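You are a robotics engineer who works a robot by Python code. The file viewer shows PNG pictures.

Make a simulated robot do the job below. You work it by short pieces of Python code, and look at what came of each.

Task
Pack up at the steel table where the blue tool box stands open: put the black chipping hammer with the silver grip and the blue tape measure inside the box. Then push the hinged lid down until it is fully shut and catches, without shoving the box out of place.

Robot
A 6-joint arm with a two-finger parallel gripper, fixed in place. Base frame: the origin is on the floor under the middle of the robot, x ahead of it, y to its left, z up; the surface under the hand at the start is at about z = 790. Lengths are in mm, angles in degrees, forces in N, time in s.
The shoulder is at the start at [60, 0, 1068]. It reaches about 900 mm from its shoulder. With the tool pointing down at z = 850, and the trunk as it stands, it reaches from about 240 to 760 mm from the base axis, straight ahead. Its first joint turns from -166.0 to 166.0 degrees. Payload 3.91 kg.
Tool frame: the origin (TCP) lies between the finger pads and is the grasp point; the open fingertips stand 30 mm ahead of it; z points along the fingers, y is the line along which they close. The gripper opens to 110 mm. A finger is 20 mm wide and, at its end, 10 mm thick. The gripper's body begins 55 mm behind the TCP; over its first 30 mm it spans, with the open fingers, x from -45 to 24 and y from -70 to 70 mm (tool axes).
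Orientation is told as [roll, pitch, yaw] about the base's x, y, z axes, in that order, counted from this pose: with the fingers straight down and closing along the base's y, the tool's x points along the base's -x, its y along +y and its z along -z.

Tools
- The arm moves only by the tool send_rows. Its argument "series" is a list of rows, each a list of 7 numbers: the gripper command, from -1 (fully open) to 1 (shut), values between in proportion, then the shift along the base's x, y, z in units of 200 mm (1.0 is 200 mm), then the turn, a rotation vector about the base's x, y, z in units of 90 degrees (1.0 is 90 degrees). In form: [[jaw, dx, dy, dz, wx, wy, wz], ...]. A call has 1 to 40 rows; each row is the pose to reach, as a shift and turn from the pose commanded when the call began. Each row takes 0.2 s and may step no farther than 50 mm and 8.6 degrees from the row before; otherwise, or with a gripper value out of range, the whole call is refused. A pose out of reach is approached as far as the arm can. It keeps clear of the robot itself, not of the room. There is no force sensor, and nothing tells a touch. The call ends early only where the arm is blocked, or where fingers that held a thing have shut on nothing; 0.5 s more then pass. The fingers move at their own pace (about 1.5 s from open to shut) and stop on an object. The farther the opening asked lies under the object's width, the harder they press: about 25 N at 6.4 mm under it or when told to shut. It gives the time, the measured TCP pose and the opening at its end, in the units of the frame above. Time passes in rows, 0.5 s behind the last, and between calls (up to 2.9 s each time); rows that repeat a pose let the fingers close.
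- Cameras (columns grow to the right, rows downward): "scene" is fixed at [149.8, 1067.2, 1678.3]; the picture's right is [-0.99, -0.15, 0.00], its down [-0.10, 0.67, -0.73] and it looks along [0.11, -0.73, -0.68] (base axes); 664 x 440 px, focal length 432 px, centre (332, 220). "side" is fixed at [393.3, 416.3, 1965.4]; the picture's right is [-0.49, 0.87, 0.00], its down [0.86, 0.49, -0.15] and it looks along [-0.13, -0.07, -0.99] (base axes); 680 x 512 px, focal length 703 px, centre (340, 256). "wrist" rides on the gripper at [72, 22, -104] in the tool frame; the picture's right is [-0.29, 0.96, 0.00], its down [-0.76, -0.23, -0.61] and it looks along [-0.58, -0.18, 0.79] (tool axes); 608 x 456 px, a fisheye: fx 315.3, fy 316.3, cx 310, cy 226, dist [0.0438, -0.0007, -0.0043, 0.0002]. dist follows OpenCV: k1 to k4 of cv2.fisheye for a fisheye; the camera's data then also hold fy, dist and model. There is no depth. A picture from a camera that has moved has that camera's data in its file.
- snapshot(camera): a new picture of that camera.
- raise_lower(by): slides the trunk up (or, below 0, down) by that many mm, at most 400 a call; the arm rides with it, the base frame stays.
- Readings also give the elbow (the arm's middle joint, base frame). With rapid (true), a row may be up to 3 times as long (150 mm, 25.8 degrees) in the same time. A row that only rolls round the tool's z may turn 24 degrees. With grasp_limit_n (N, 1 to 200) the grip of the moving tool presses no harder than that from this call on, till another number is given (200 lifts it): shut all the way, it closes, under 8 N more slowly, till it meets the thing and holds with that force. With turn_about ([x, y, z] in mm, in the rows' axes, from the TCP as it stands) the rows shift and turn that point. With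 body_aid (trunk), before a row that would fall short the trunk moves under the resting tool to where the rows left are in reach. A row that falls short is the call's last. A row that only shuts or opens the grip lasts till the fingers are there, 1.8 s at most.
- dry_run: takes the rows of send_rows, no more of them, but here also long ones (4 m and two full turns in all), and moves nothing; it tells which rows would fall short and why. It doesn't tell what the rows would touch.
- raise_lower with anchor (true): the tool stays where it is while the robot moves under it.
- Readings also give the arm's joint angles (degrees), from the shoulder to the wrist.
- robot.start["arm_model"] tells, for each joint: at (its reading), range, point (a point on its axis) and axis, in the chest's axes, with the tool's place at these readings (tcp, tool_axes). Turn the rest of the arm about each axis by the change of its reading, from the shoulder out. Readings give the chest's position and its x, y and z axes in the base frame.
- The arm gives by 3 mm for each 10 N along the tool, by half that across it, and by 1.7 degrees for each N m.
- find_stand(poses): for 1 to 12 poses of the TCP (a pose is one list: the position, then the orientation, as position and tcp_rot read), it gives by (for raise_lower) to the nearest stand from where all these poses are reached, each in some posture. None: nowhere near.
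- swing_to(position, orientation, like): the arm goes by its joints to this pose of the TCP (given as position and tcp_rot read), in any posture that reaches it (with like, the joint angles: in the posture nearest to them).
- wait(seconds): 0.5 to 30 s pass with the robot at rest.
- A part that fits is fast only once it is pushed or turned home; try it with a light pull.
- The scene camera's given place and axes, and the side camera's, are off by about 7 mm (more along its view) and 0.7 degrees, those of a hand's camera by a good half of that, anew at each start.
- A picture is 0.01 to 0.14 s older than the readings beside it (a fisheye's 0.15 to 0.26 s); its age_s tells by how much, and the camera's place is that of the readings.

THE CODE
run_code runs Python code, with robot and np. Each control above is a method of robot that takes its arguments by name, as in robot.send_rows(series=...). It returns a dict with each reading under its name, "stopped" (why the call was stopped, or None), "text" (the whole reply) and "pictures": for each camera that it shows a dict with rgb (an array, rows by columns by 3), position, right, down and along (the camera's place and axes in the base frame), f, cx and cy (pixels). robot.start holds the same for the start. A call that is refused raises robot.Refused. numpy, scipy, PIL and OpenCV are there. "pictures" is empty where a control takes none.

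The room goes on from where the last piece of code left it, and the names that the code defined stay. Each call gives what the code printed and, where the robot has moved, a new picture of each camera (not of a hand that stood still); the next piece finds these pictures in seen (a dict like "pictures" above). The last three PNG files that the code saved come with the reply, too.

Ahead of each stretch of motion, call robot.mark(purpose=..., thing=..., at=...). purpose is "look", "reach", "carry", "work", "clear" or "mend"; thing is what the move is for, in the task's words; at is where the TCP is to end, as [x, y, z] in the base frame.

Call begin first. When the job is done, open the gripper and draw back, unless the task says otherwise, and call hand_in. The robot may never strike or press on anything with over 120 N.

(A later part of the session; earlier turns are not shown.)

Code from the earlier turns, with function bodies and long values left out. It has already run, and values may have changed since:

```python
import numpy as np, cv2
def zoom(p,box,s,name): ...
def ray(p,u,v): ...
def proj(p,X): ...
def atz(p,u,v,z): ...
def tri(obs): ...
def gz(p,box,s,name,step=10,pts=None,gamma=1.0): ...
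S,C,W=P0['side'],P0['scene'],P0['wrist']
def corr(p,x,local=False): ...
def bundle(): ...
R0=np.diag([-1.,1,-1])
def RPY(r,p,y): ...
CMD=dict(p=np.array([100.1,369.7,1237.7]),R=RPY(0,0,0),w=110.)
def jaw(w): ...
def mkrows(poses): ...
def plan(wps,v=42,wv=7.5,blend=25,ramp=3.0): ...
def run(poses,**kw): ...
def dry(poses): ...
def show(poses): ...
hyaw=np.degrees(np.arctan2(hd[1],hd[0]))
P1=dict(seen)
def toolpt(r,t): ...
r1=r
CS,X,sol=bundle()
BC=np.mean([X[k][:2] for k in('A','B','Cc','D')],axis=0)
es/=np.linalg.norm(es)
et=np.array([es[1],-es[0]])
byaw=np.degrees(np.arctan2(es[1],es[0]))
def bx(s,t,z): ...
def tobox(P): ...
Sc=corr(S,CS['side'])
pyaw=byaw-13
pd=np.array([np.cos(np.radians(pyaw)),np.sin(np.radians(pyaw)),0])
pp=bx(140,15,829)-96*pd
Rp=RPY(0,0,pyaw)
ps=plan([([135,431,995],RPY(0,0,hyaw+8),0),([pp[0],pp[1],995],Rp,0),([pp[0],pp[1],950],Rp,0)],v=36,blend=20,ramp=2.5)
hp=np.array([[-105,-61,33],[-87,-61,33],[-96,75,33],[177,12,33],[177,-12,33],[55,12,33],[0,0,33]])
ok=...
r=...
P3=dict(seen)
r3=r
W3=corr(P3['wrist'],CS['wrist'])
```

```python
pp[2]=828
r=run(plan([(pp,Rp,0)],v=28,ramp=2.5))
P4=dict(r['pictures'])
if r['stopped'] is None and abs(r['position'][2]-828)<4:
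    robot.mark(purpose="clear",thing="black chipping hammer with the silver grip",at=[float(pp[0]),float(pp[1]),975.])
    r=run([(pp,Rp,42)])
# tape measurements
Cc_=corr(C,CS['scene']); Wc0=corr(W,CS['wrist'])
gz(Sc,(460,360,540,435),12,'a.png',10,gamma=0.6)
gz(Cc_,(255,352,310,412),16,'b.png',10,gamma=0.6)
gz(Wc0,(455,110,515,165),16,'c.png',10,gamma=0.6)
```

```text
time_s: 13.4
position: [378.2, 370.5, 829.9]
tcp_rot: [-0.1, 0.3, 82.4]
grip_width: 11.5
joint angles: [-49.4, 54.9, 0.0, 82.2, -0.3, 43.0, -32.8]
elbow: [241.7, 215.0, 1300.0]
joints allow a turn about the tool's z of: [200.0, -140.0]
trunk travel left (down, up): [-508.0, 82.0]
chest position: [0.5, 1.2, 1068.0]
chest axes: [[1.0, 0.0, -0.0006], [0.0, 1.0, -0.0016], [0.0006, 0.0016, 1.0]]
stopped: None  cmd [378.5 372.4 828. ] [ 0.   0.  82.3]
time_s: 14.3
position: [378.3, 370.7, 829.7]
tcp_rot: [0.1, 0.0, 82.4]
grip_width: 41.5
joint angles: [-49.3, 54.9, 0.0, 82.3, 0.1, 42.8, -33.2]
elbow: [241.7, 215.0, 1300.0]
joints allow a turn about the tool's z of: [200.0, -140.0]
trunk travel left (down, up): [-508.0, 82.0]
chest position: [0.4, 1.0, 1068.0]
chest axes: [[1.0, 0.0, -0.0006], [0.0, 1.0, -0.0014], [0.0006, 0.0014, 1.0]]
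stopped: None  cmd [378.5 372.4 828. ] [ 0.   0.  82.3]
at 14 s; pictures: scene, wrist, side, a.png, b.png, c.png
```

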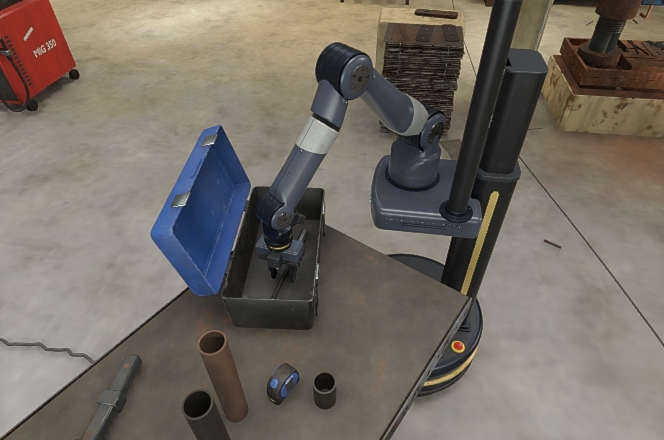

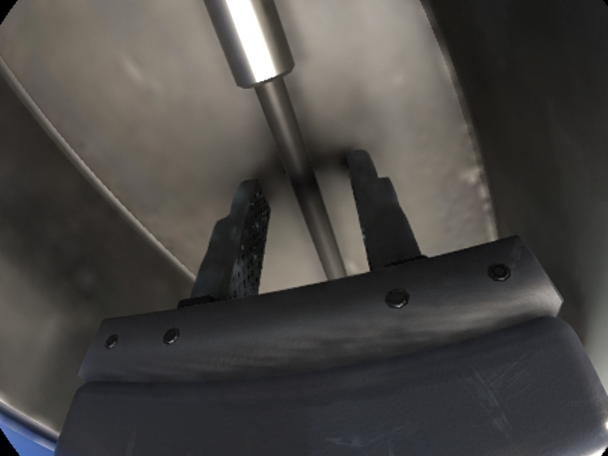

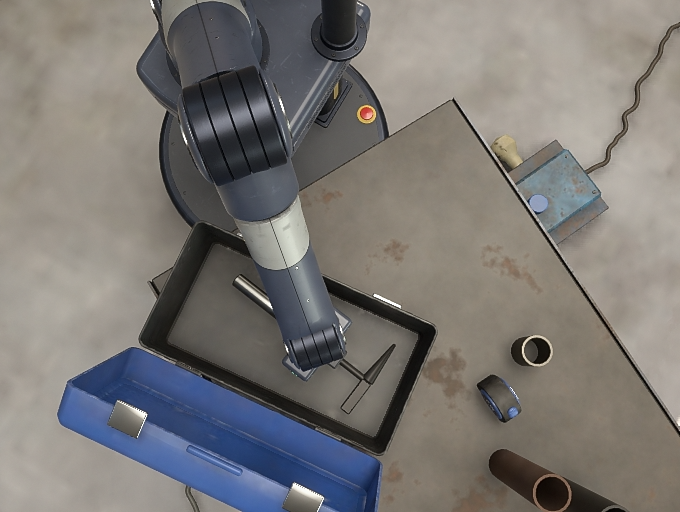

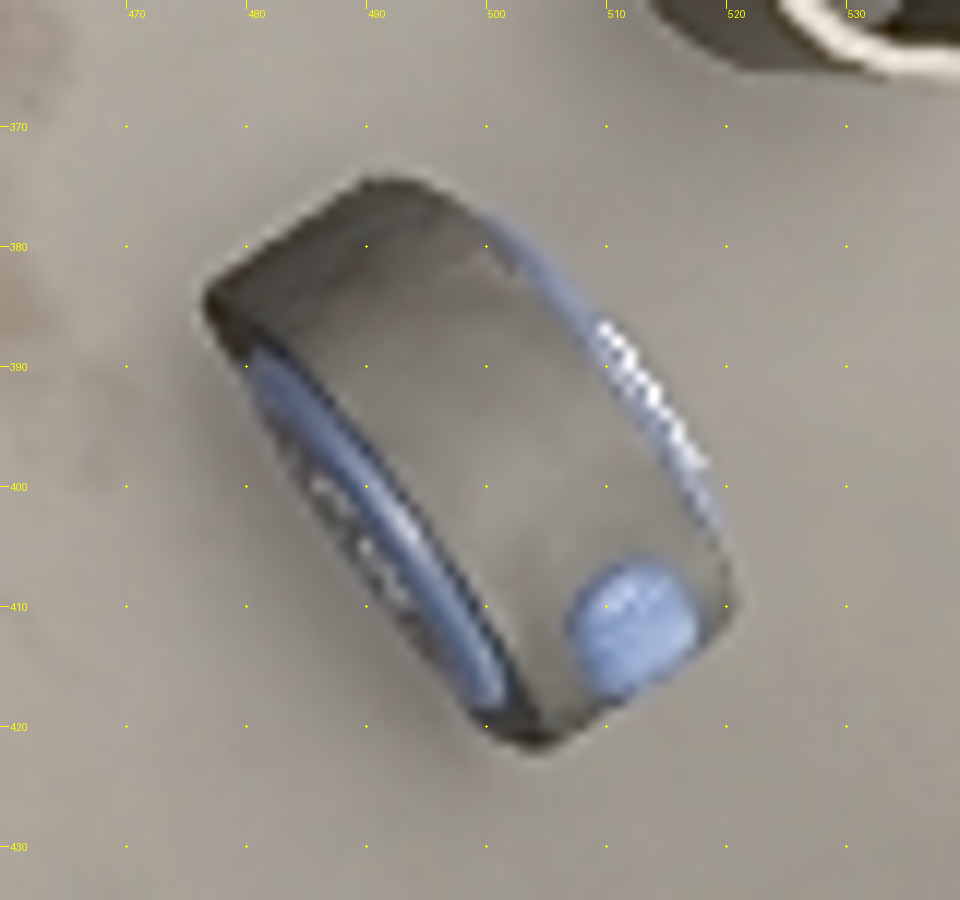

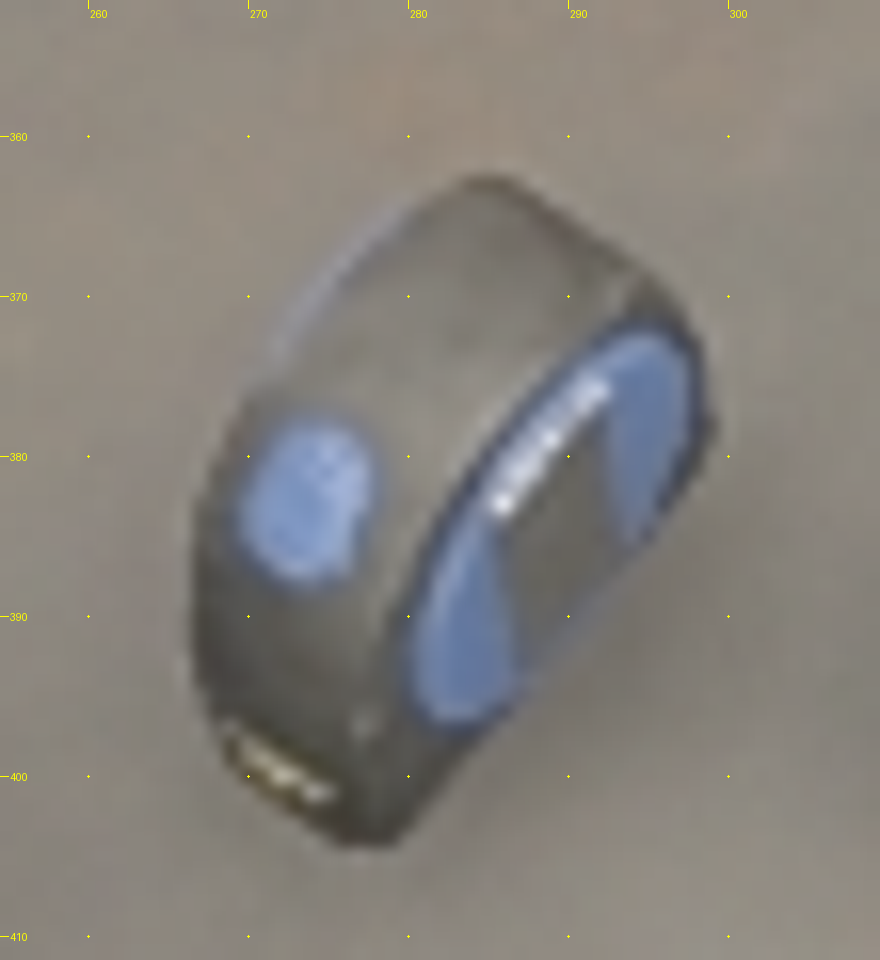

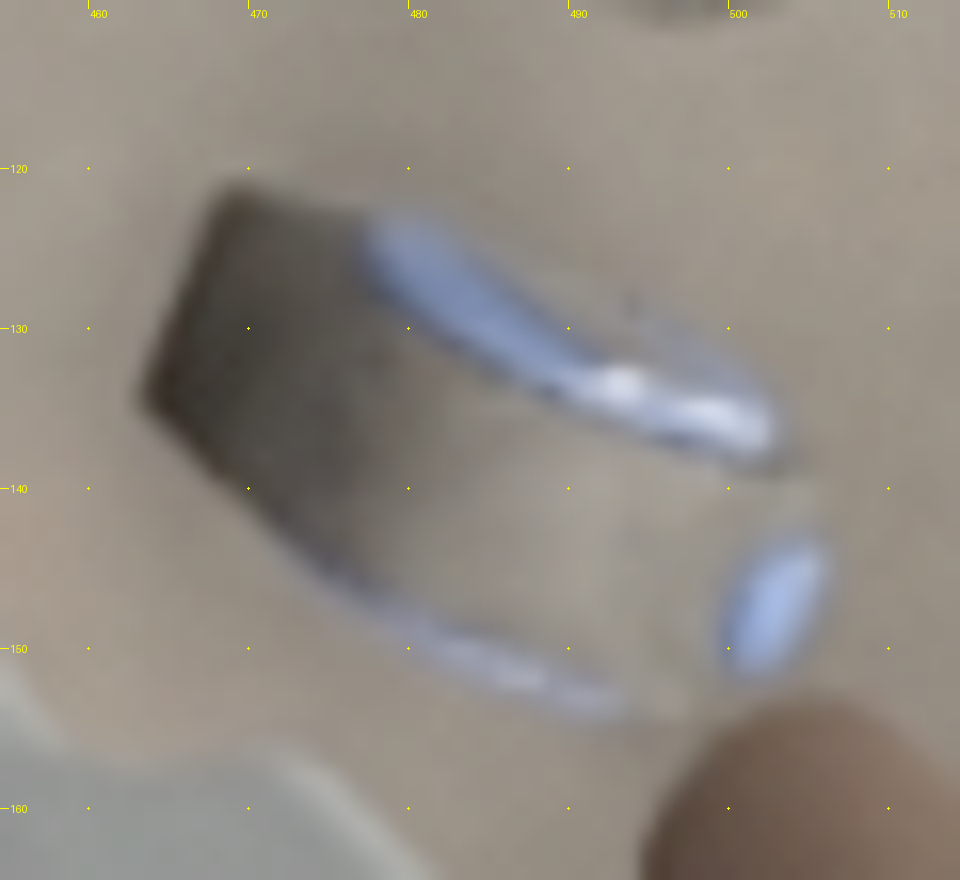

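```python
P5=dict(seen)
print('rear L',tri([(Sc,476,384.5),(Wc0,463,134.5)]))
print('rear R',tri([(Cc_,299.3,378.5),(Wc0,468.7,120.8)]))
print('front R bottom',atz(Cc_,278,404.5,793),'front L',atz(Cc_,267.5,398,793))
for z in (800,830):
  a,b=atz(Sc,476,385,z),atz(Sc,500,420,z); print(a,b,np.degrees(np.arctan2(*(b-a)[1::-1])))
a,b=atz(Sc,476.5,384,805),atz(Sc,490,374.5,805); print(a,b,np.degrees(np.arctan2(*(b-a)[1::-1]))-90)
a,b=atz(Sc,505,422,835),atz(Sc,520,411.5,835); print(a,b,np.degrees(np.arctan2(*(b-a)[1::-1]))-90)
print('pipe2',tri([(Cc_,197.5,403.5),(Sc,614,520)]), atz(Wc0,541,154,792), 'bpipe base',atz(Wc0,505,163,792),atz(Sc,503,463,792))
TC=np.array([300,668.]); tyaw=27.
def tapemodel(TC,tyaw,L=74,Wd=34,H=66):
    a=np.array([np.cos(np.radians(tyaw)),np.sin(np.radians(tyaw))]); n=np.array([-a[1],a[0]]); pts=[]
    for sg in(-1,1):
        for th in np.linspace(0,np.pi,9): pts.append([*(TC+a*L/2*np.cos(th)+n*sg*Wd/2),792+H-33+33*np.sin(th)])
        for e in(-1,1): pts.append([*(TC+a*L/2*e+n*sg*Wd/2),792])
    return pts
tp=tapemodel(TC,tyaw)
gz(Sc,(460,360,540,435),10,'a.png',10,gamma=0.6,pts=tp)
gz(Cc_,(255,352,310,412),12,'b.png',10,gamma=0.6,pts=tp)
gz(Wc0,(455,110,515,165),12,'c.png',10,gamma=0.6,pts=tp)
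```

```text
rear L (array([307.7, 622.8, 792.3]), [0.4, 0.4])
rear R (array([280.1, 635.3, 796.1]), [0.4, 0.4])
front R bottom [313.4 695.6 793. ] front L [338.4 685.3 793. ]
[309.1 621.4 800. ] [338.8 680.7 800. ] 63.34254914354364
[311.3 616.1 830. ] [340.2 673.7 830. ] 63.34254914354367
[307.7 620.5 805. ] [283.6 632.3 805. ] 63.779718954735756
[339.3 680.7 835. ] [313.6 693.6 835. ] 63.31518344800253
pipe2 (array([ 389.1,  810.6, 1028. ]), [2.0, 2.0]) [393.3 818.3 792. ] bpipe base [395.1 721.8 792. ] [395.6 717.8 792. ]
at 14 s; pictures: a.png, b.png, c.png
```

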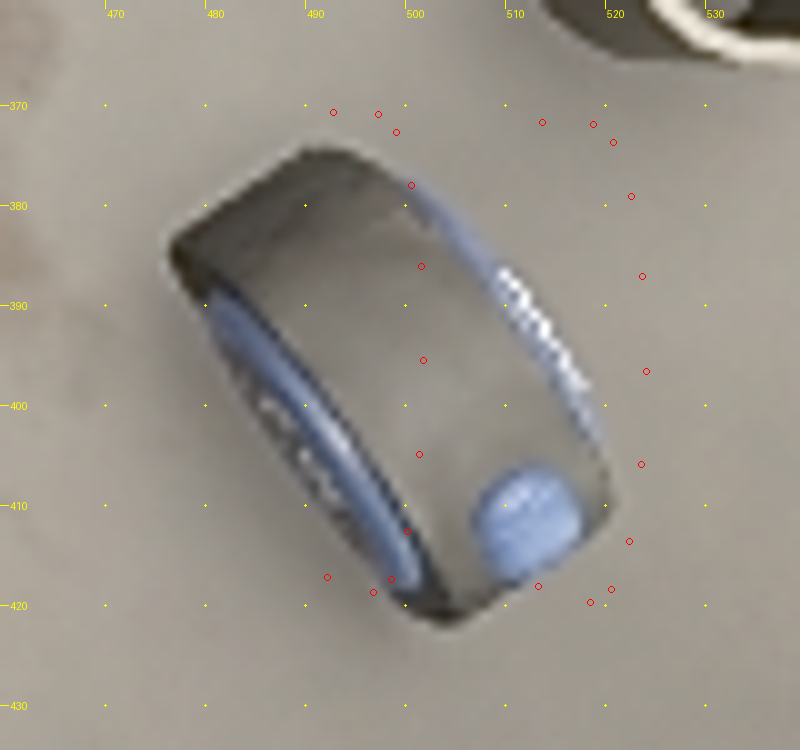

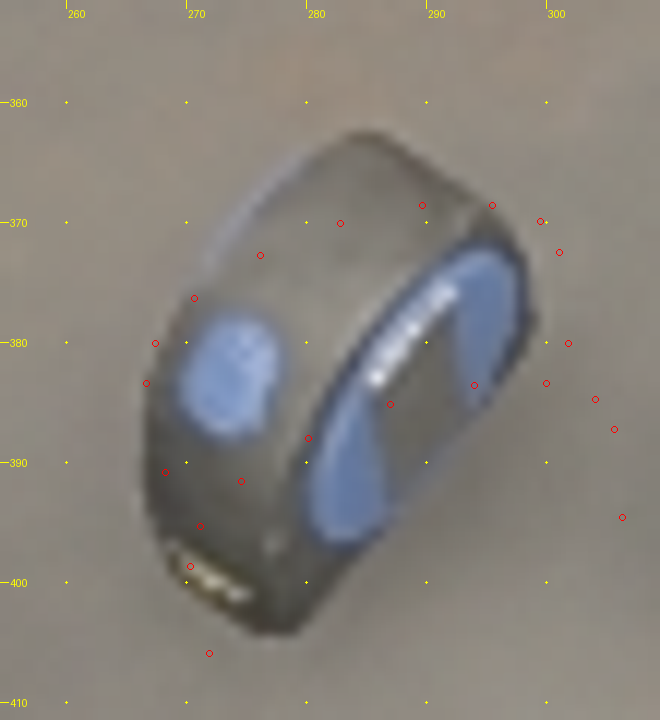

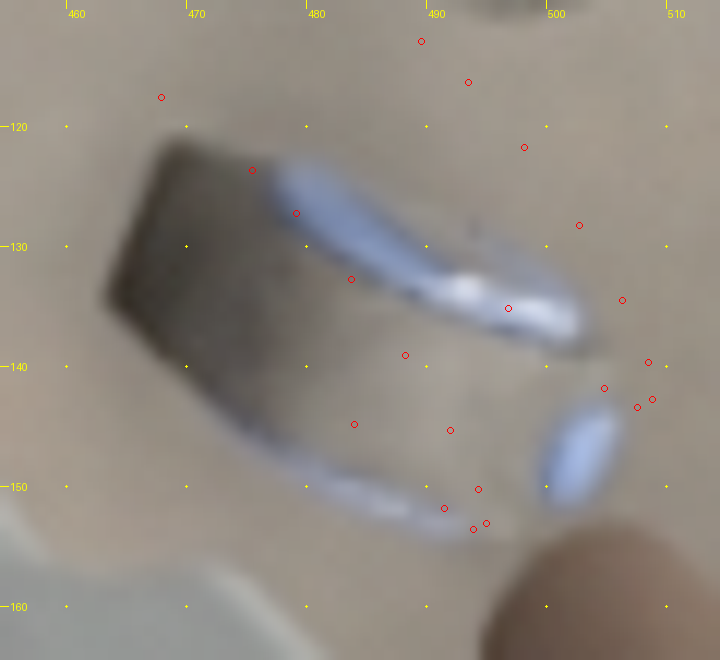

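```python
TC=np.array([310,658.5]); tyaw=63.5
tp=tapemodel(TC,tyaw,L=71,Wd=31,H=66)
gz(Sc,(460,360,540,435),8,'a.png',10,gamma=0.6,pts=tp)
gz(Cc_,(255,352,310,412),10,'b.png',10,gamma=0.6,pts=tp)
gz(corr(P1['scene'],CS['scene']),(350,190,450,320),7,'c.png',10,pts=[toolpt(r1,t) for t in([72,22,-104],[80,24.5,-115],[0,0,-205],[0,0,-130])],gamma=0.7)
def boxpts(x,y,z,n=8):
    g=[np.linspace(a,b,max(2,int(abs(b-a)/n)+1)) for a,b in(x,y,z)]
    return np.array(np.meshgrid(*g)).reshape(3,-1).T
def hand(w):
    h=w/2; parts={'fing':np.vstack([boxpts((-10,10),(s*h,s*(h+10)),(12,30),5) for s in(-1,1)]+[boxpts((-11,11),(s*h,s*(h+17)),(-55,12),6) for s in(-1,1)]),
     'body':np.vstack([boxpts((-22,24),(-max(59,h+16),max(59,h+16)),(-105,-55)),boxpts((-46,-22),(-18,18),(-105,-60))]),
     'cam':boxpts((62,100),(7,42),(-134,-96)),'wrist':boxpts((-42,42),(-44,44),(-245,-105),12)}
    return parts
def sdbox(Q,lo,hi):
    lo=np.array(lo);hi=np.array(hi); d=np.maximum(lo-Q,Q-hi); return np.linalg.norm(np.maximum(d,0),axis=1)+np.minimum(d.max(1),0)
def sdcyl(Q,c,r,top):
    a=np.linalg.norm(Q[:,:2]-np.array(c),axis=1)-r; b=Q[:,2]-top
    return np.where((a>0)&(b>0),np.hypot(a,b),np.maximum(a,b))
HT,HZ=106.,912.
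def world_d(Q,lid=107):
    B=np.c_[(Q[:,:2]-BC)@es,(Q[:,:2]-BC)@et,Q[:,2]]
    d={'front':sdbox(B,[-198,-109,790],[198,-96,914]),'rear':sdbox(B,[-198,96,790],[198,104,914]),
       'end+':sdbox(B,[191,-103,790],[199,103,914]),'end-':sdbox(B,[-199,-103,790],[-191,103,914]),
       'bpipe':sdcyl(Q,[396,719.5],26,1050),'spipe':sdcyl(Q,[220,667],25,858),'pipe2':sdcyl(Q,[391,814],26,1035)}
    if lid is not None:
        a=np.radians(lid); u=-(B[:,1]-HT)*np.cos(a)+(B[:,2]-HZ)*np.sin(a); v=(B[:,1]-HT)*np.sin(a)+(B[:,2]-HZ)*np.cos(a)
        d['lid']=sdbox(np.c_[B[:,0],u,v],[-199,0,-8],[199,218,56])
    return d
def clear(poses,lid=107,extra=None,wmin=0):
    for p,R,w in poses:
        res=[]; parts=hand(max(w,wmin))
        if extra is not None: parts['held']=extra
        for n,T in parts.items():
            Q=np.array(p)+T@(R.as_matrix()@R0).T
            res+=[(round(float(v.min())),n,k) for k,v in world_d(Q,lid).items()]
        print(np.array(p),R.as_euler('xyz',degrees=True),round(w),sorted(res)[:3])
TILT=-13
Rt=RPY(0,TILT,tyaw); tz=Rt.as_matrix()@R0@[0,0,1.]
pt=np.array([*TC,827])-11*tz; print(tz,pt)
pre=pt-72*tz
ps=plan([([378,376,975],RPY(0,-2,pyaw-3),48),(pt-138*tz,Rt,62),(pre,Rt,62)],v=42,blend=22,ramp=2.5)
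clear(ps+[(pt-30*tz,Rt,62),(pt,Rt,62)])
print(robot.find_stand(poses=[[*map(float,pt),0,TILT,tyaw],[*map(float,pt-138*tz),0,TILT,tyaw]])['text'])
```

```text
[ 0.1  0.2 -1. ] [308.9 656.3 837.7]
[378.5 372.5 832.8] [-0.  -0.1 82.2] 42 [(26, 'body', 'front'), (30, 'cam', 'front'), (40, 'body', 'rear')]
[378.4 373.1 858.2] [-0.  -0.4 81.7] 43 [(26, 'body', 'front'), (40, 'body', 'rear'), (43, 'body', 'lid')]
[378.3 374.1 897.1] [-0.  -0.9 80.9] 45 [(46, 'body', 'front'), (48, 'fing', 'front'), (52, 'body', 'lid')]
[378.  375.4 936.5] [-0.  -1.5 80.1] 46 [(49, 'fing', 'front'), (62, 'fing', 'rear'), (64, 'body', 'lid')]
[373.3 390.3 970.4] [-0.1 -2.6 78.5] 49 [(57, 'fing', 'front'), (75, 'fing', 'rear'), (76, 'fing', 'lid')]
[361.1 427.4 974.4] [-0.2 -4.2 76.1] 51 [(51, 'fing', 'front'), (72, 'fing', 'end+'), (83, 'fing', 'rear')]
[348.8 464.9 974. ] [-0.4 -5.9 73.8] 53 [(39, 'fing', 'end+'), (43, 'fing', 'front'), (90, 'fing', 'rear')]
[336.5 502.4 973.6] [-0.4 -7.5 71.5] 55 [(28, 'fing', 'end+'), (37, 'fing', 'front'), (97, 'fing', 'rear')]
[324.2 539.9 973.2] [-0.4 -9.1 69.1] 57 [(28, 'fing', 'end+'), (45, 'fing', 'front'), (106, 'fing', 'rear')]
[311.8 577.4 972.7] [ -0.3 -10.8  66.8] 59 [(45, 'fing', 'end+'), (76, 'fing', 'front'), (104, 'body', 'bpipe')]
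[300.3 614.7 968.1] [ -0.1 -12.4  64.4] 61 [(76, 'fing', 'end+'), (80, 'body', 'bpipe'), (85, 'fing', 'spipe')]
[298.8 635.2 937.3] [ -0.  -13.   63.5] 62 [(51, 'fing', 'spipe'), (67, 'body', 'bpipe'), (76, 'wrist', 'bpipe')]
[301.2 640.8 912.5] [ -0.  -13.   63.5] 62 [(30, 'fing', 'spipe'), (61, 'body', 'bpipe'), (70, 'wrist', 'bpipe')]
[301.7 641.8 907.9] [ -0.  -13.   63.5] 62 [(27, 'fing', 'spipe'), (60, 'body', 'bpipe'), (69, 'wrist', 'bpipe')]
[305.9 650.2 866.9] [  0.  -13.   63.5] 62 [(14, 'fing', 'spipe'), (44, 'cam', 'front'), (45, 'cam', 'end+')]
[308.9 656.3 837.7] [  0.  -13.   63.5] 62 [(14, 'fing', 'spipe'), (28, 'body', 'spipe'), (40, 'cam', 'front')]
by: 0.0
at 14 s; pictures: scene, wrist, side, a.png, b.png, c.png
```

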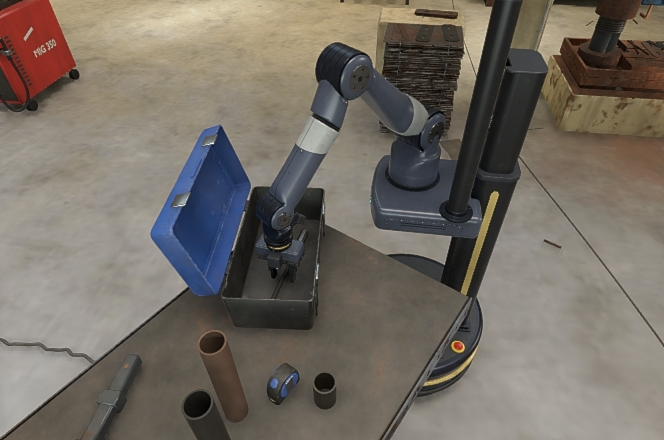

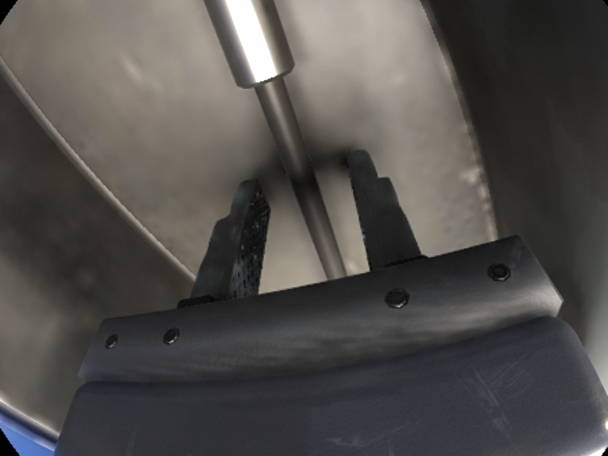

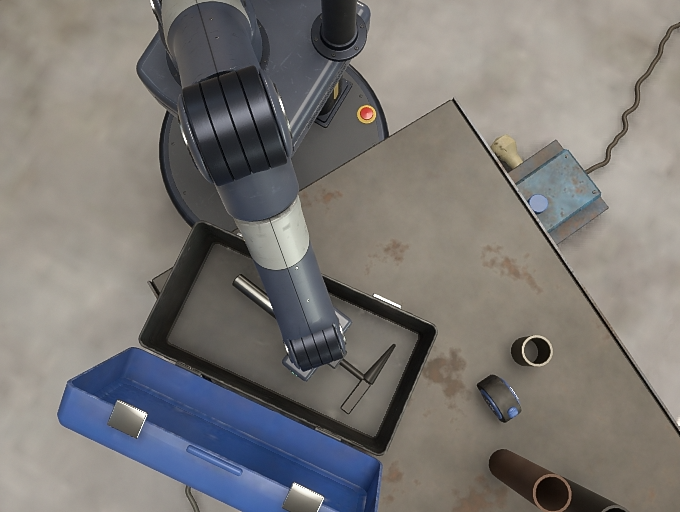

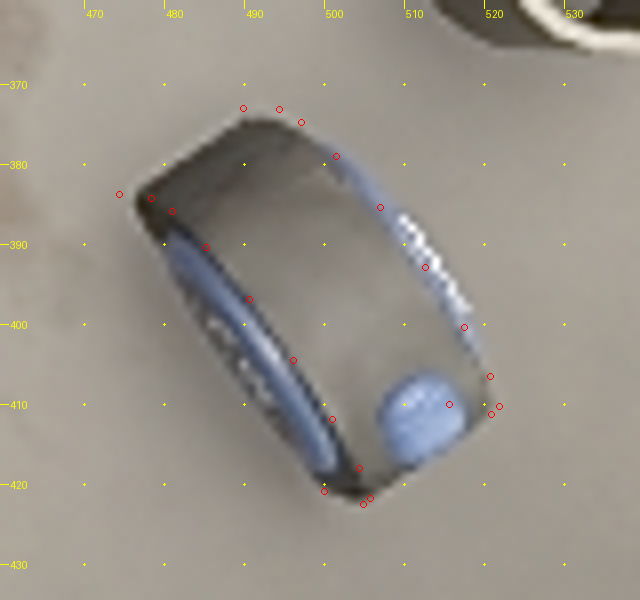

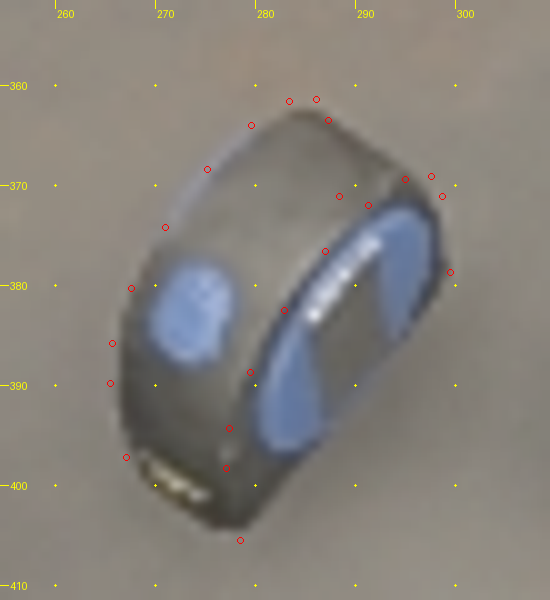

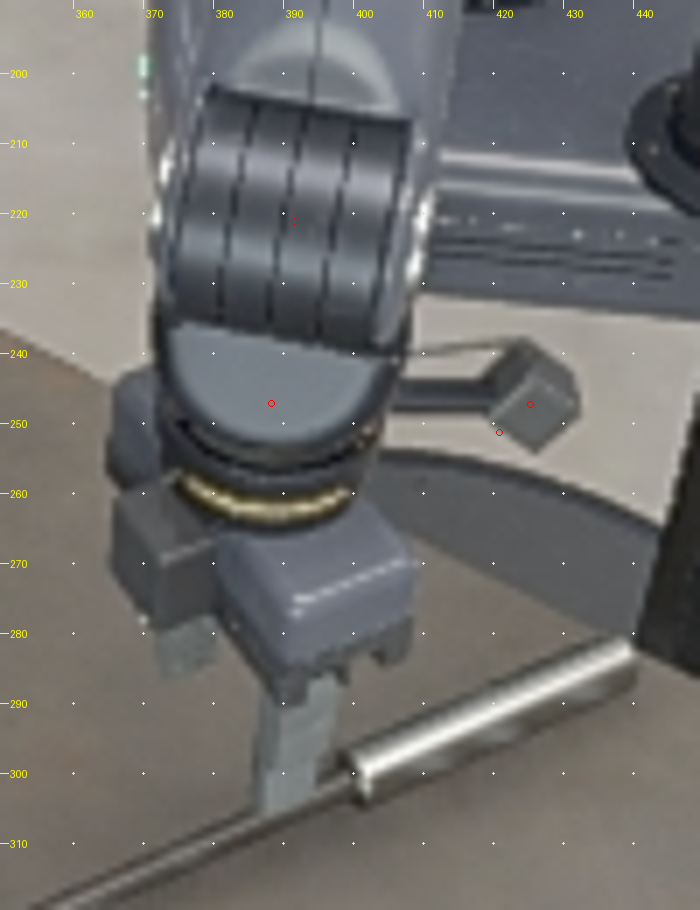

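```python
d=robot.dry_run(series=[[float(a) for a in r] for r in mkrows(ps+[(pt,Rt,62)])]); print(d['text'])
if 'every row is in reach' in d['text']:
    robot.mark(purpose="reach",thing="blue tape measure",at=[float(a) for a in pt])
    r=run(ps); r6=r; P6=dict(r['pictures'])
    W6=corr(robot.snapshot(camera='wrist')['pictures']['wrist'],CS['wrist'])
    gz(W6,(190,50,450,260),5,'a.png',10,gamma=0.7,pts=tp)
```

```text
every row is in reach
time_s: 17.4
position: [300.2, 641.6, 909.1]
tcp_rot: [-0.1, -13.0, 63.3]
grip_width: 61.8
joint angles: [-69.8, 67.4, 0.0, 39.5, -1.7, 60.2, 7.2]
elbow: [174.2, 303.5, 1235.8]
joints allow a turn about the tool's z of: [160.0, -180.0]
trunk travel left (down, up): [-508.0, 82.0]
chest position: [0.1, 3.3, 1067.7]
chest axes: [[1.0, 0.0, -0.0003], [0.0, 1.0, -0.002], [0.0003, 0.002, 1.0]]
stopped: None  cmd [301.7 641.8 907.9] [ -0.  -13.   63.5]
at 17 s; pictures: scene, wrist, side, a.png
```

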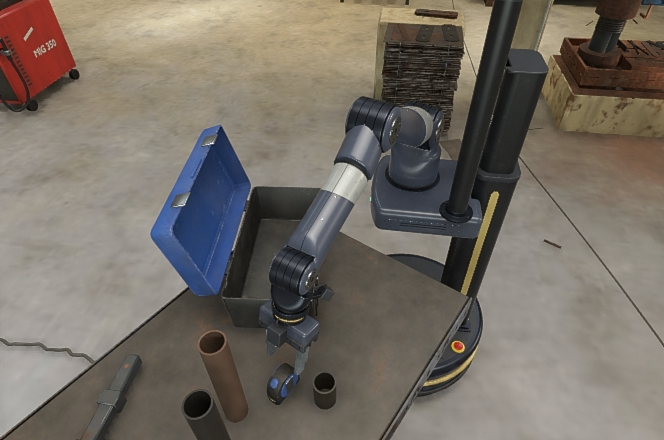

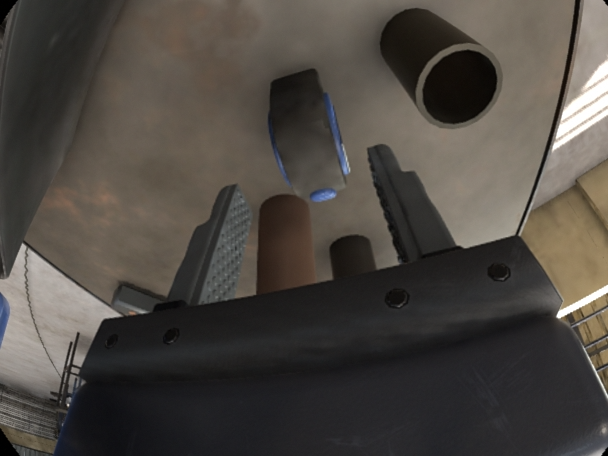

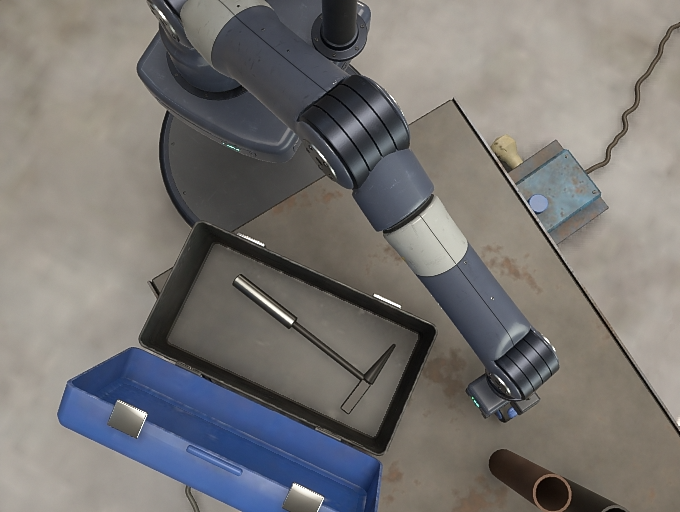

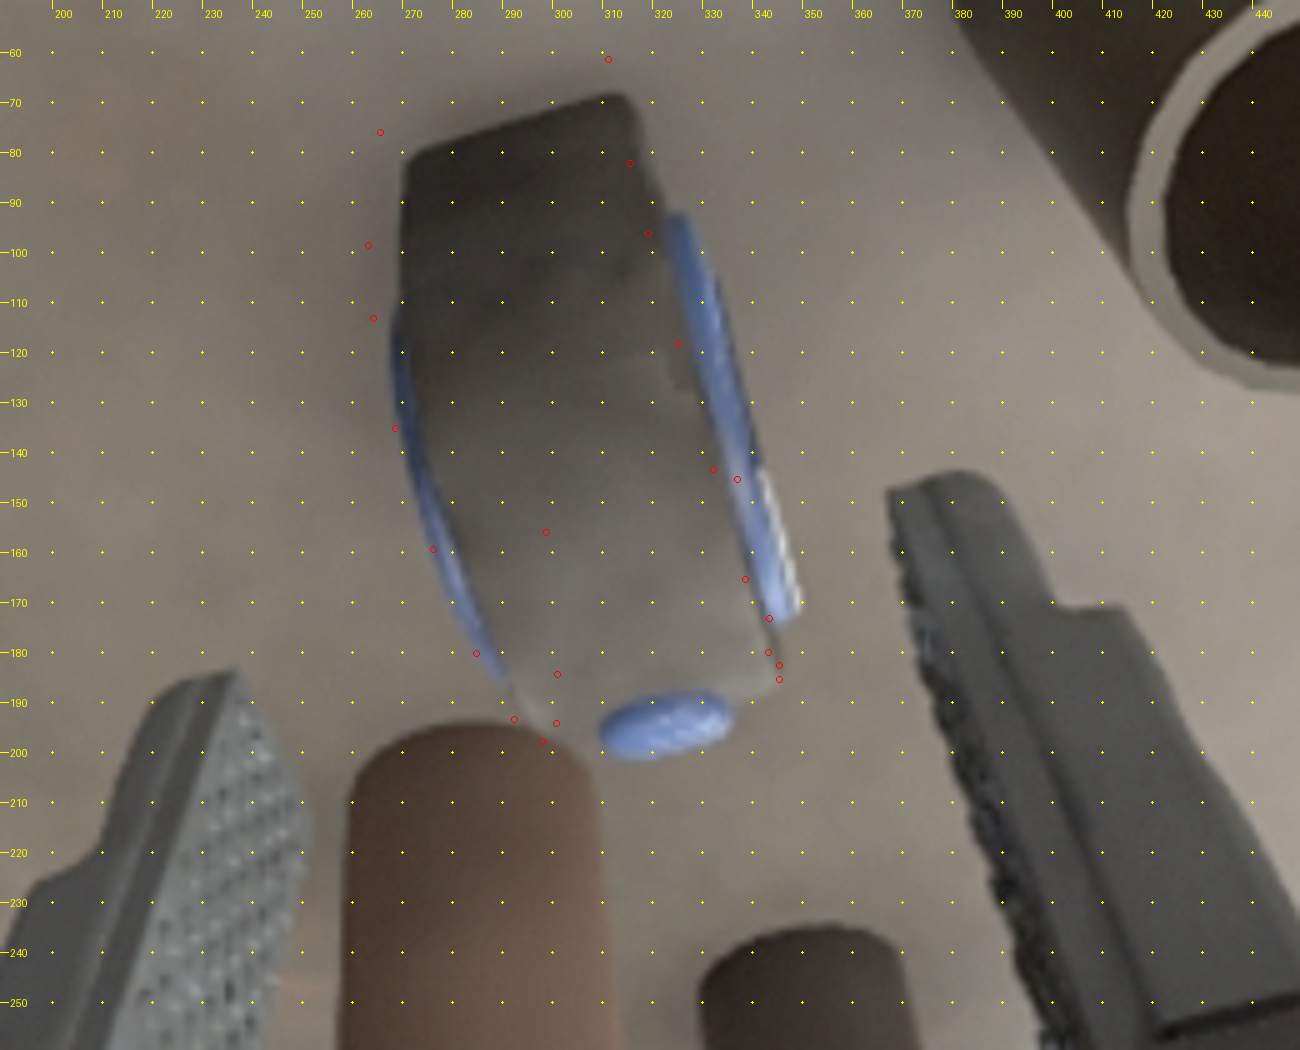

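```python
ta=np.array([np.cos(np.radians(tyaw)),np.sin(np.radians(tyaw)),0])
pt2=pt+1.5*ta
ps=plan([(pt2,Rt,58)],v=25,ramp=2)+[(pt2,Rt,0)]
r=run(ps); r7=r
S6=corr(P6['side'],CS['side'])
print('hammer in box',[tobox(atz(S6,*uv,808)) for uv in[(237,279),(293,322),(367,380),(394,345),(345,411)]])
```

```text
time_s: 19.4
position: [309.2, 656.1, 837.9]
tcp_rot: [0.4, -12.9, 63.2]
grip_width: 31.6
joint angles: [-69.4, 76.7, 0.0, 32.9, -1.2, 57.3, 6.7]
elbow: [180.5, 324.4, 1181.2]
joints allow a turn about the tool's z of: [160.0, -180.0]
trunk travel left (down, up): [-508.0, 82.0]
chest position: [0.1, 3.3, 1067.7]
chest axes: [[1.0, 0.0001, -0.0003], [-0.0001, 1.0, -0.0021], [0.0003, 0.0021, 1.0]]
stopped: None  cmd [309.6 657.6 837.7] [  0.  -13.   63.5]
Traceback (most recent call last):
  File "code18", line 6, in <module>
    S6=corr(P6['side'],CS['side'])
            ~~^^^^^^^^
KeyError: 'side'
at 19 s; pictures: scene, wrist, side
```

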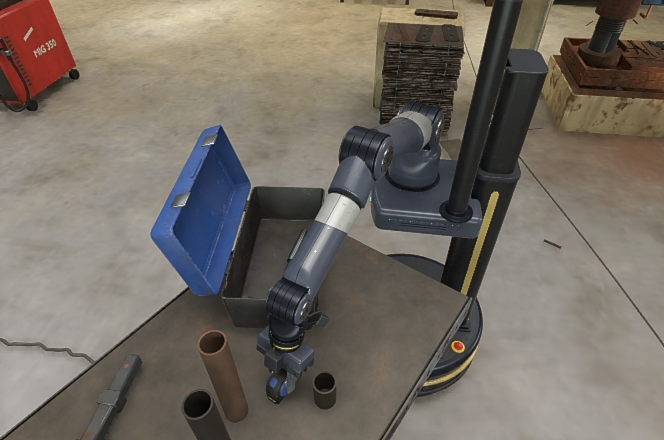

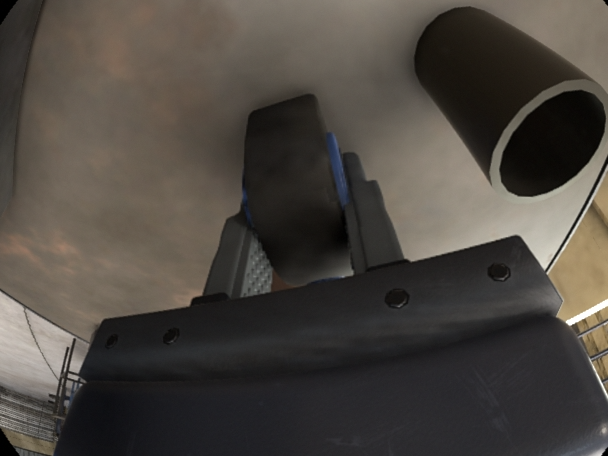

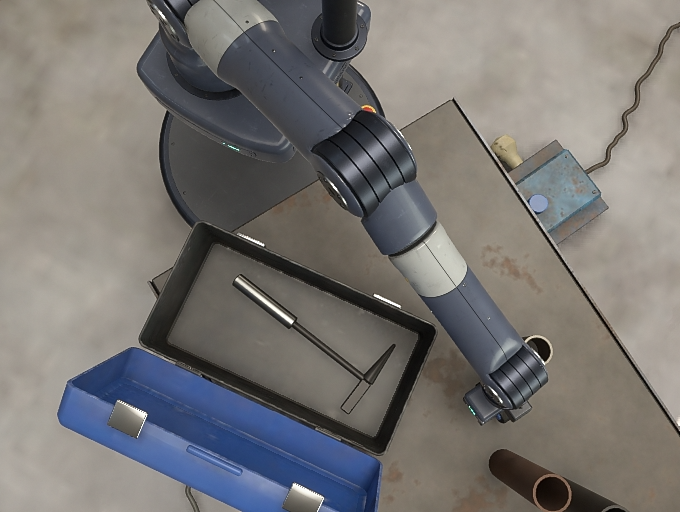

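```python
P7=dict(seen)
S7=corr(P7['side'],CS['side'])
HB=[tobox(atz(S7,*uv,808)) for uv in[(237,279),(293,322),(367,380),(394,345),(345,411)]]
print('hammer in box',HB)
# tape points in tool frame
n_=np.array([-ta[1],ta[0],0]); g=boxpts((-35,35),(-17,17),(792,858),8)
Wp=np.array([*TC,0])+1.5*ta+g[:,:1]*ta+g[:,1:2]*n_+g[:,2:]*np.array([0,0,1.])
held=(Wp-CMD['p'])@(Rt.as_matrix()@R0)
qyaw=48.
Rq=RPY(0,TILT,qyaw); pq=bx(-85,30,837.7+4)
Q=np.array([tobox(x) for x in pq+held@(Rq.as_matrix()@R0).T])
dh=(HB[1]-HB[0])[:2]; dh/=np.linalg.norm(dh); print('gap to grip',np.abs((Q[:,:2]-HB[0][:2])@[-dh[1],dh[0]]).min()-12,pq)
ps=plan([(pt2-160*tz,Rt,0),([pq[0],pq[1],992],Rq,0),([pq[0],pq[1],925],Rq,0)],v=42,blend=24,ramp=2.5)
clear(ps+[(pq+[0,0,40],Rq,0),(pq,Rq,0),(pq,Rq,56)],extra=held,wmin=32)
```

```text
hammer in box [array([-123.2,  -48.8,  808. ]), array([-10. , -22.8, 808. ]), array([137.1,  12.6, 808. ]), array([154.3, -56.3, 808. ]), array([124.9,  71.4, 808. ])]
gap to grip 23.862610531471113 [427.2 244.9 841.7]
[309.1 656.6 842.6] [ -0.  -13.   63.5] 0 [(29, 'fing', 'spipe'), (33, 'body', 'spipe'), (40, 'held', 'bpipe')]
[306.4 651.2 868.8] [ -0.  -13.   63.5] 0 [(29, 'fing', 'spipe'), (42, 'held', 'spipe'), (45, 'cam', 'front')]
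[302.3 643.  908.6] [ -0.  -13.   63.5] 0 [(40, 'fing', 'spipe'), (43, 'held', 'spipe'), (54, 'held', 'bpipe')]
[298.2 634.4 949.1] [  0.  -13.   63.5] 0 [(62, 'held', 'spipe'), (63, 'held', 'bpipe'), (68, 'body', 'bpipe')]
[298.  616.6 985.6] [  0.  -13.   63.1] 0 [(67, 'held', 'end+'), (74, 'held', 'front'), (75, 'held', 'bpipe')]
[310.1 578.3 993.3] [  0.  -13.   61.6] 0 [(40, 'held', 'end+'), (52, 'held', 'front'), (64, 'fing', 'end+')]
[323.9 539.  993.3] [  0. -13.  60.] 0 [(34, 'held', 'end+'), (38, 'held', 'front'), (48, 'fing', 'end+')]
[337.6 499.8 993.1] [  0.  -13.   58.4] 0 [(33, 'held', 'end+'), (43, 'held', 'front'), (48, 'fing', 'end+')]
[351.4 460.6 992.9] [  0.  -13.   56.8] 0 [(36, 'held', 'end+'), (50, 'held', 'front'), (58, 'fing', 'end+')]
[365.2 421.4 992.8] [  0.  -13.   55.2] 0 [(57, 'held', 'front'), (64, 'held', 'end+'), (76, 'fing', 'front')]
[379.  382.1 992.6] [  0.  -13.   53.6] 0 [(65, 'held', 'front'), (72, 'held', 'rear'), (73, 'held', 'lid')]
[392.7 342.9 992.4] [  0. -13.  52.] 0 [(62, 'held', 'lid'), (62, 'held', 'rear'), (74, 'held', 'front')]
[406.5 303.7 992.2] [ -0.  -13.   50.4] 0 [(52, 'held', 'lid'), (54, 'held', 'rear'), (66, 'fing', 'lid')]
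[420.2 264.7 988.9] [  0.  -13.   48.8] 0 [(41, 'held', 'lid'), (43, 'held', 'rear'), (56, 'fing', 'lid')]
[426.9 245.7 956.8] [  0. -13.  48.] 0 [(27, 'held', 'rear'), (30, 'held', 'lid'), (40, 'fing', 'rear')]
[427.2 244.9 930.1] [ -0. -13.  48.] 0 [(27, 'held', 'rear'), (29, 'held', 'lid'), (34, 'fing', 'rear')]
[427.2 244.9 925. ] [ -0. -13.  48.] 0 [(27, 'held', 'rear'), (29, 'held', 'lid'), (34, 'fing', 'rear')]
[427.2 244.9 881.7] [  0. -13.  48.] 0 [(27, 'held', 'rear'), (28, 'body', 'lid'), (32, 'held', 'lid')]
[427.2 244.9 841.7] [  0. -13.  48.] 0 [(10, 'cam', 'front'), (19, 'body', 'rear'), (24, 'body', 'lid')]
[427.2 244.9 841.7] [  0. -13.  48.] 56 [(10, 'cam', 'front'), (19, 'body', 'rear'), (24, 'body', 'lid')]
at 19 s; pictures: none, as the robot has not moved
```

```python
qyaw=54.
Rq=RPY(0,TILT,qyaw); pq=bx(-80,30,837.7+4)
clear([(pq,Rq,54)],extra=held)
ps=plan([(pt2-160*tz,Rt,0),([pq[0],pq[1],992],Rq,0),(pq,Rq,0)],v=40,blend=26,ramp=3.5)
print(len(ps)); show(ps[-6:])
robot.mark(purpose="carry",thing="blue tape measure",at=[float(a) for a in pq])
r=run(ps); r8=r
```

```text
[426.7 249.9 841.7] [  0. -13.  54.] 54 [(16, 'body', 'rear'), (16, 'cam', 'front'), (20, 'body', 'lid')]
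21
[425.7 252.7 967.6] [  0.  -13.   54.1] 0
[426.7 249.9 929. ] [ -0. -13.  54.] 0
[426.7 249.9 890.5] [  0. -13.  54.] 0
[426.7 249.9 859.4] [  0. -13.  54.] 0
[426.7 249.9 844.2] [  0. -13.  54.] 0
[426.7 249.9 841.7] [  0. -13.  54.] 0
time_s: 24.0
position: [426.7, 248.7, 841.6]
tcp_rot: [-0.1, -12.8, 54.0]
grip_width: 31.6
joint angles: [-31.9, 46.2, 0.0, 101.0, 12.9, 21.3, -33.7]
elbow: [265.8, 127.9, 1343.5]
joints allow a turn about the tool's z of: [200.0, -140.0]
trunk travel left (down, up): [-508.0, 82.0]
chest position: [0.9, 1.8, 1066.8]
chest axes: [[1.0, 0.0, -0.0007], [0.0, 1.0, -0.0011], [0.0007, 0.0011, 1.0]]
stopped: None  cmd [426.7 249.9 841.7] [  0. -13.  54.]
at 24 s; pictures: scene, wrist, side
```

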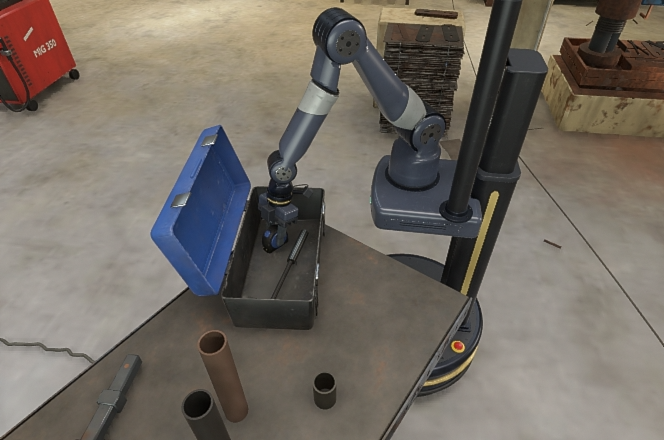

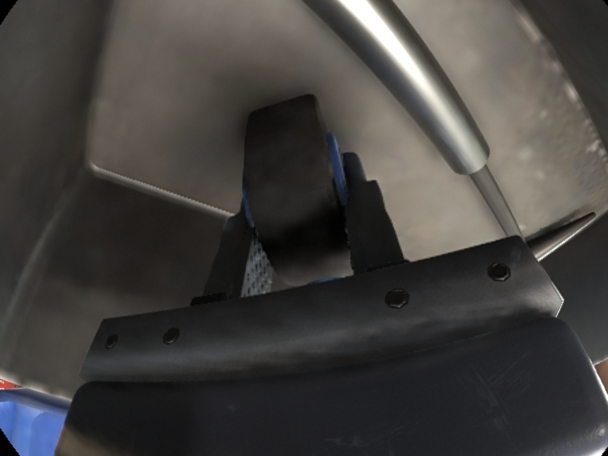

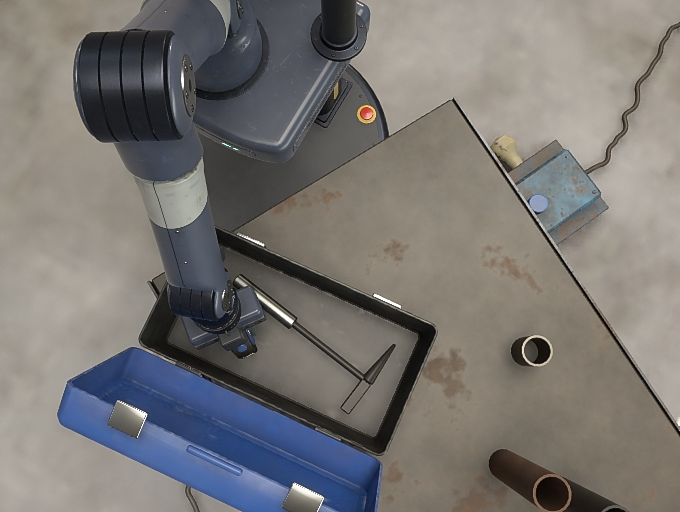

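```python
for k in ['A','B','Cc','D','c1a','c2a','l1a','l1b','l2a','l2b','l2c','rib1','rib2','lidc','lidtopc']: print(k,tobox(X[k]))
print('hinge',[tobox(atz(Sc,*uv,913)) for uv in[(175,362.5),(201,375),(315,427.5),(341,440)]])
def lidpt(s,u,v,th):
    a=np.radians(th); return bx(s,HT-u*np.cos(a)+v*np.sin(a),HZ+u*np.sin(a)+v*np.cos(a))
HT,HZ=105.,912.
def lidmodel(th,D=53,U0=1,U1=209,L=198):
    pts=[]
    for v in(0,D):
        for s in np.linspace(-L,L,11): pts+=[lidpt(s,U0,v,th),lidpt(s,U1,v,th)]
        for u in np.linspace(U0,U1,7): pts+=[lidpt(-L,u,v,th),lidpt(L,u,v,th)]
    return pts
lm=lidmodel(105.5)
gz(Sc,(40,320,400,512),4,'a.png',20,gamma=0.7,pts=lm)
gz(Cc_,(140,115,270,310),6,'b.png',20,gamma=0.7,pts=lm)
```

```text
A [-193.6  -99.7  914.5]
B [ 194.  -100.   911.2]
Cc [195.3 100.  911.1]
D [-195.7   99.7  912.4]
c1a [  90.2 -105.8  913.2]
c2a [-133.9 -105.5  912.5]
l1a [  93.3  150.1 1124.5]
l1b [ 131.   150.9 1121.9]
l2a [-131.2  151.  1123.3]
l2b [ -93.5  151.2 1119.1]
l2c [ -92.9  182.  1113.1]
rib1 [ -34.5  166.8 1115.2]
rib2 [  33.6  166.8 1117.1]
lidc [-197.   158.6 1109.7]
lidtopc [-190.8  205.9 1097.3]
hinge [array([-133.4,  104.7,  913. ]), array([-90.9, 105.3, 913. ]), array([ 91.6, 104.8, 913. ]), array([132.9, 105.4, 913. ])]
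at 24 s; pictures: a.png, b.png
```

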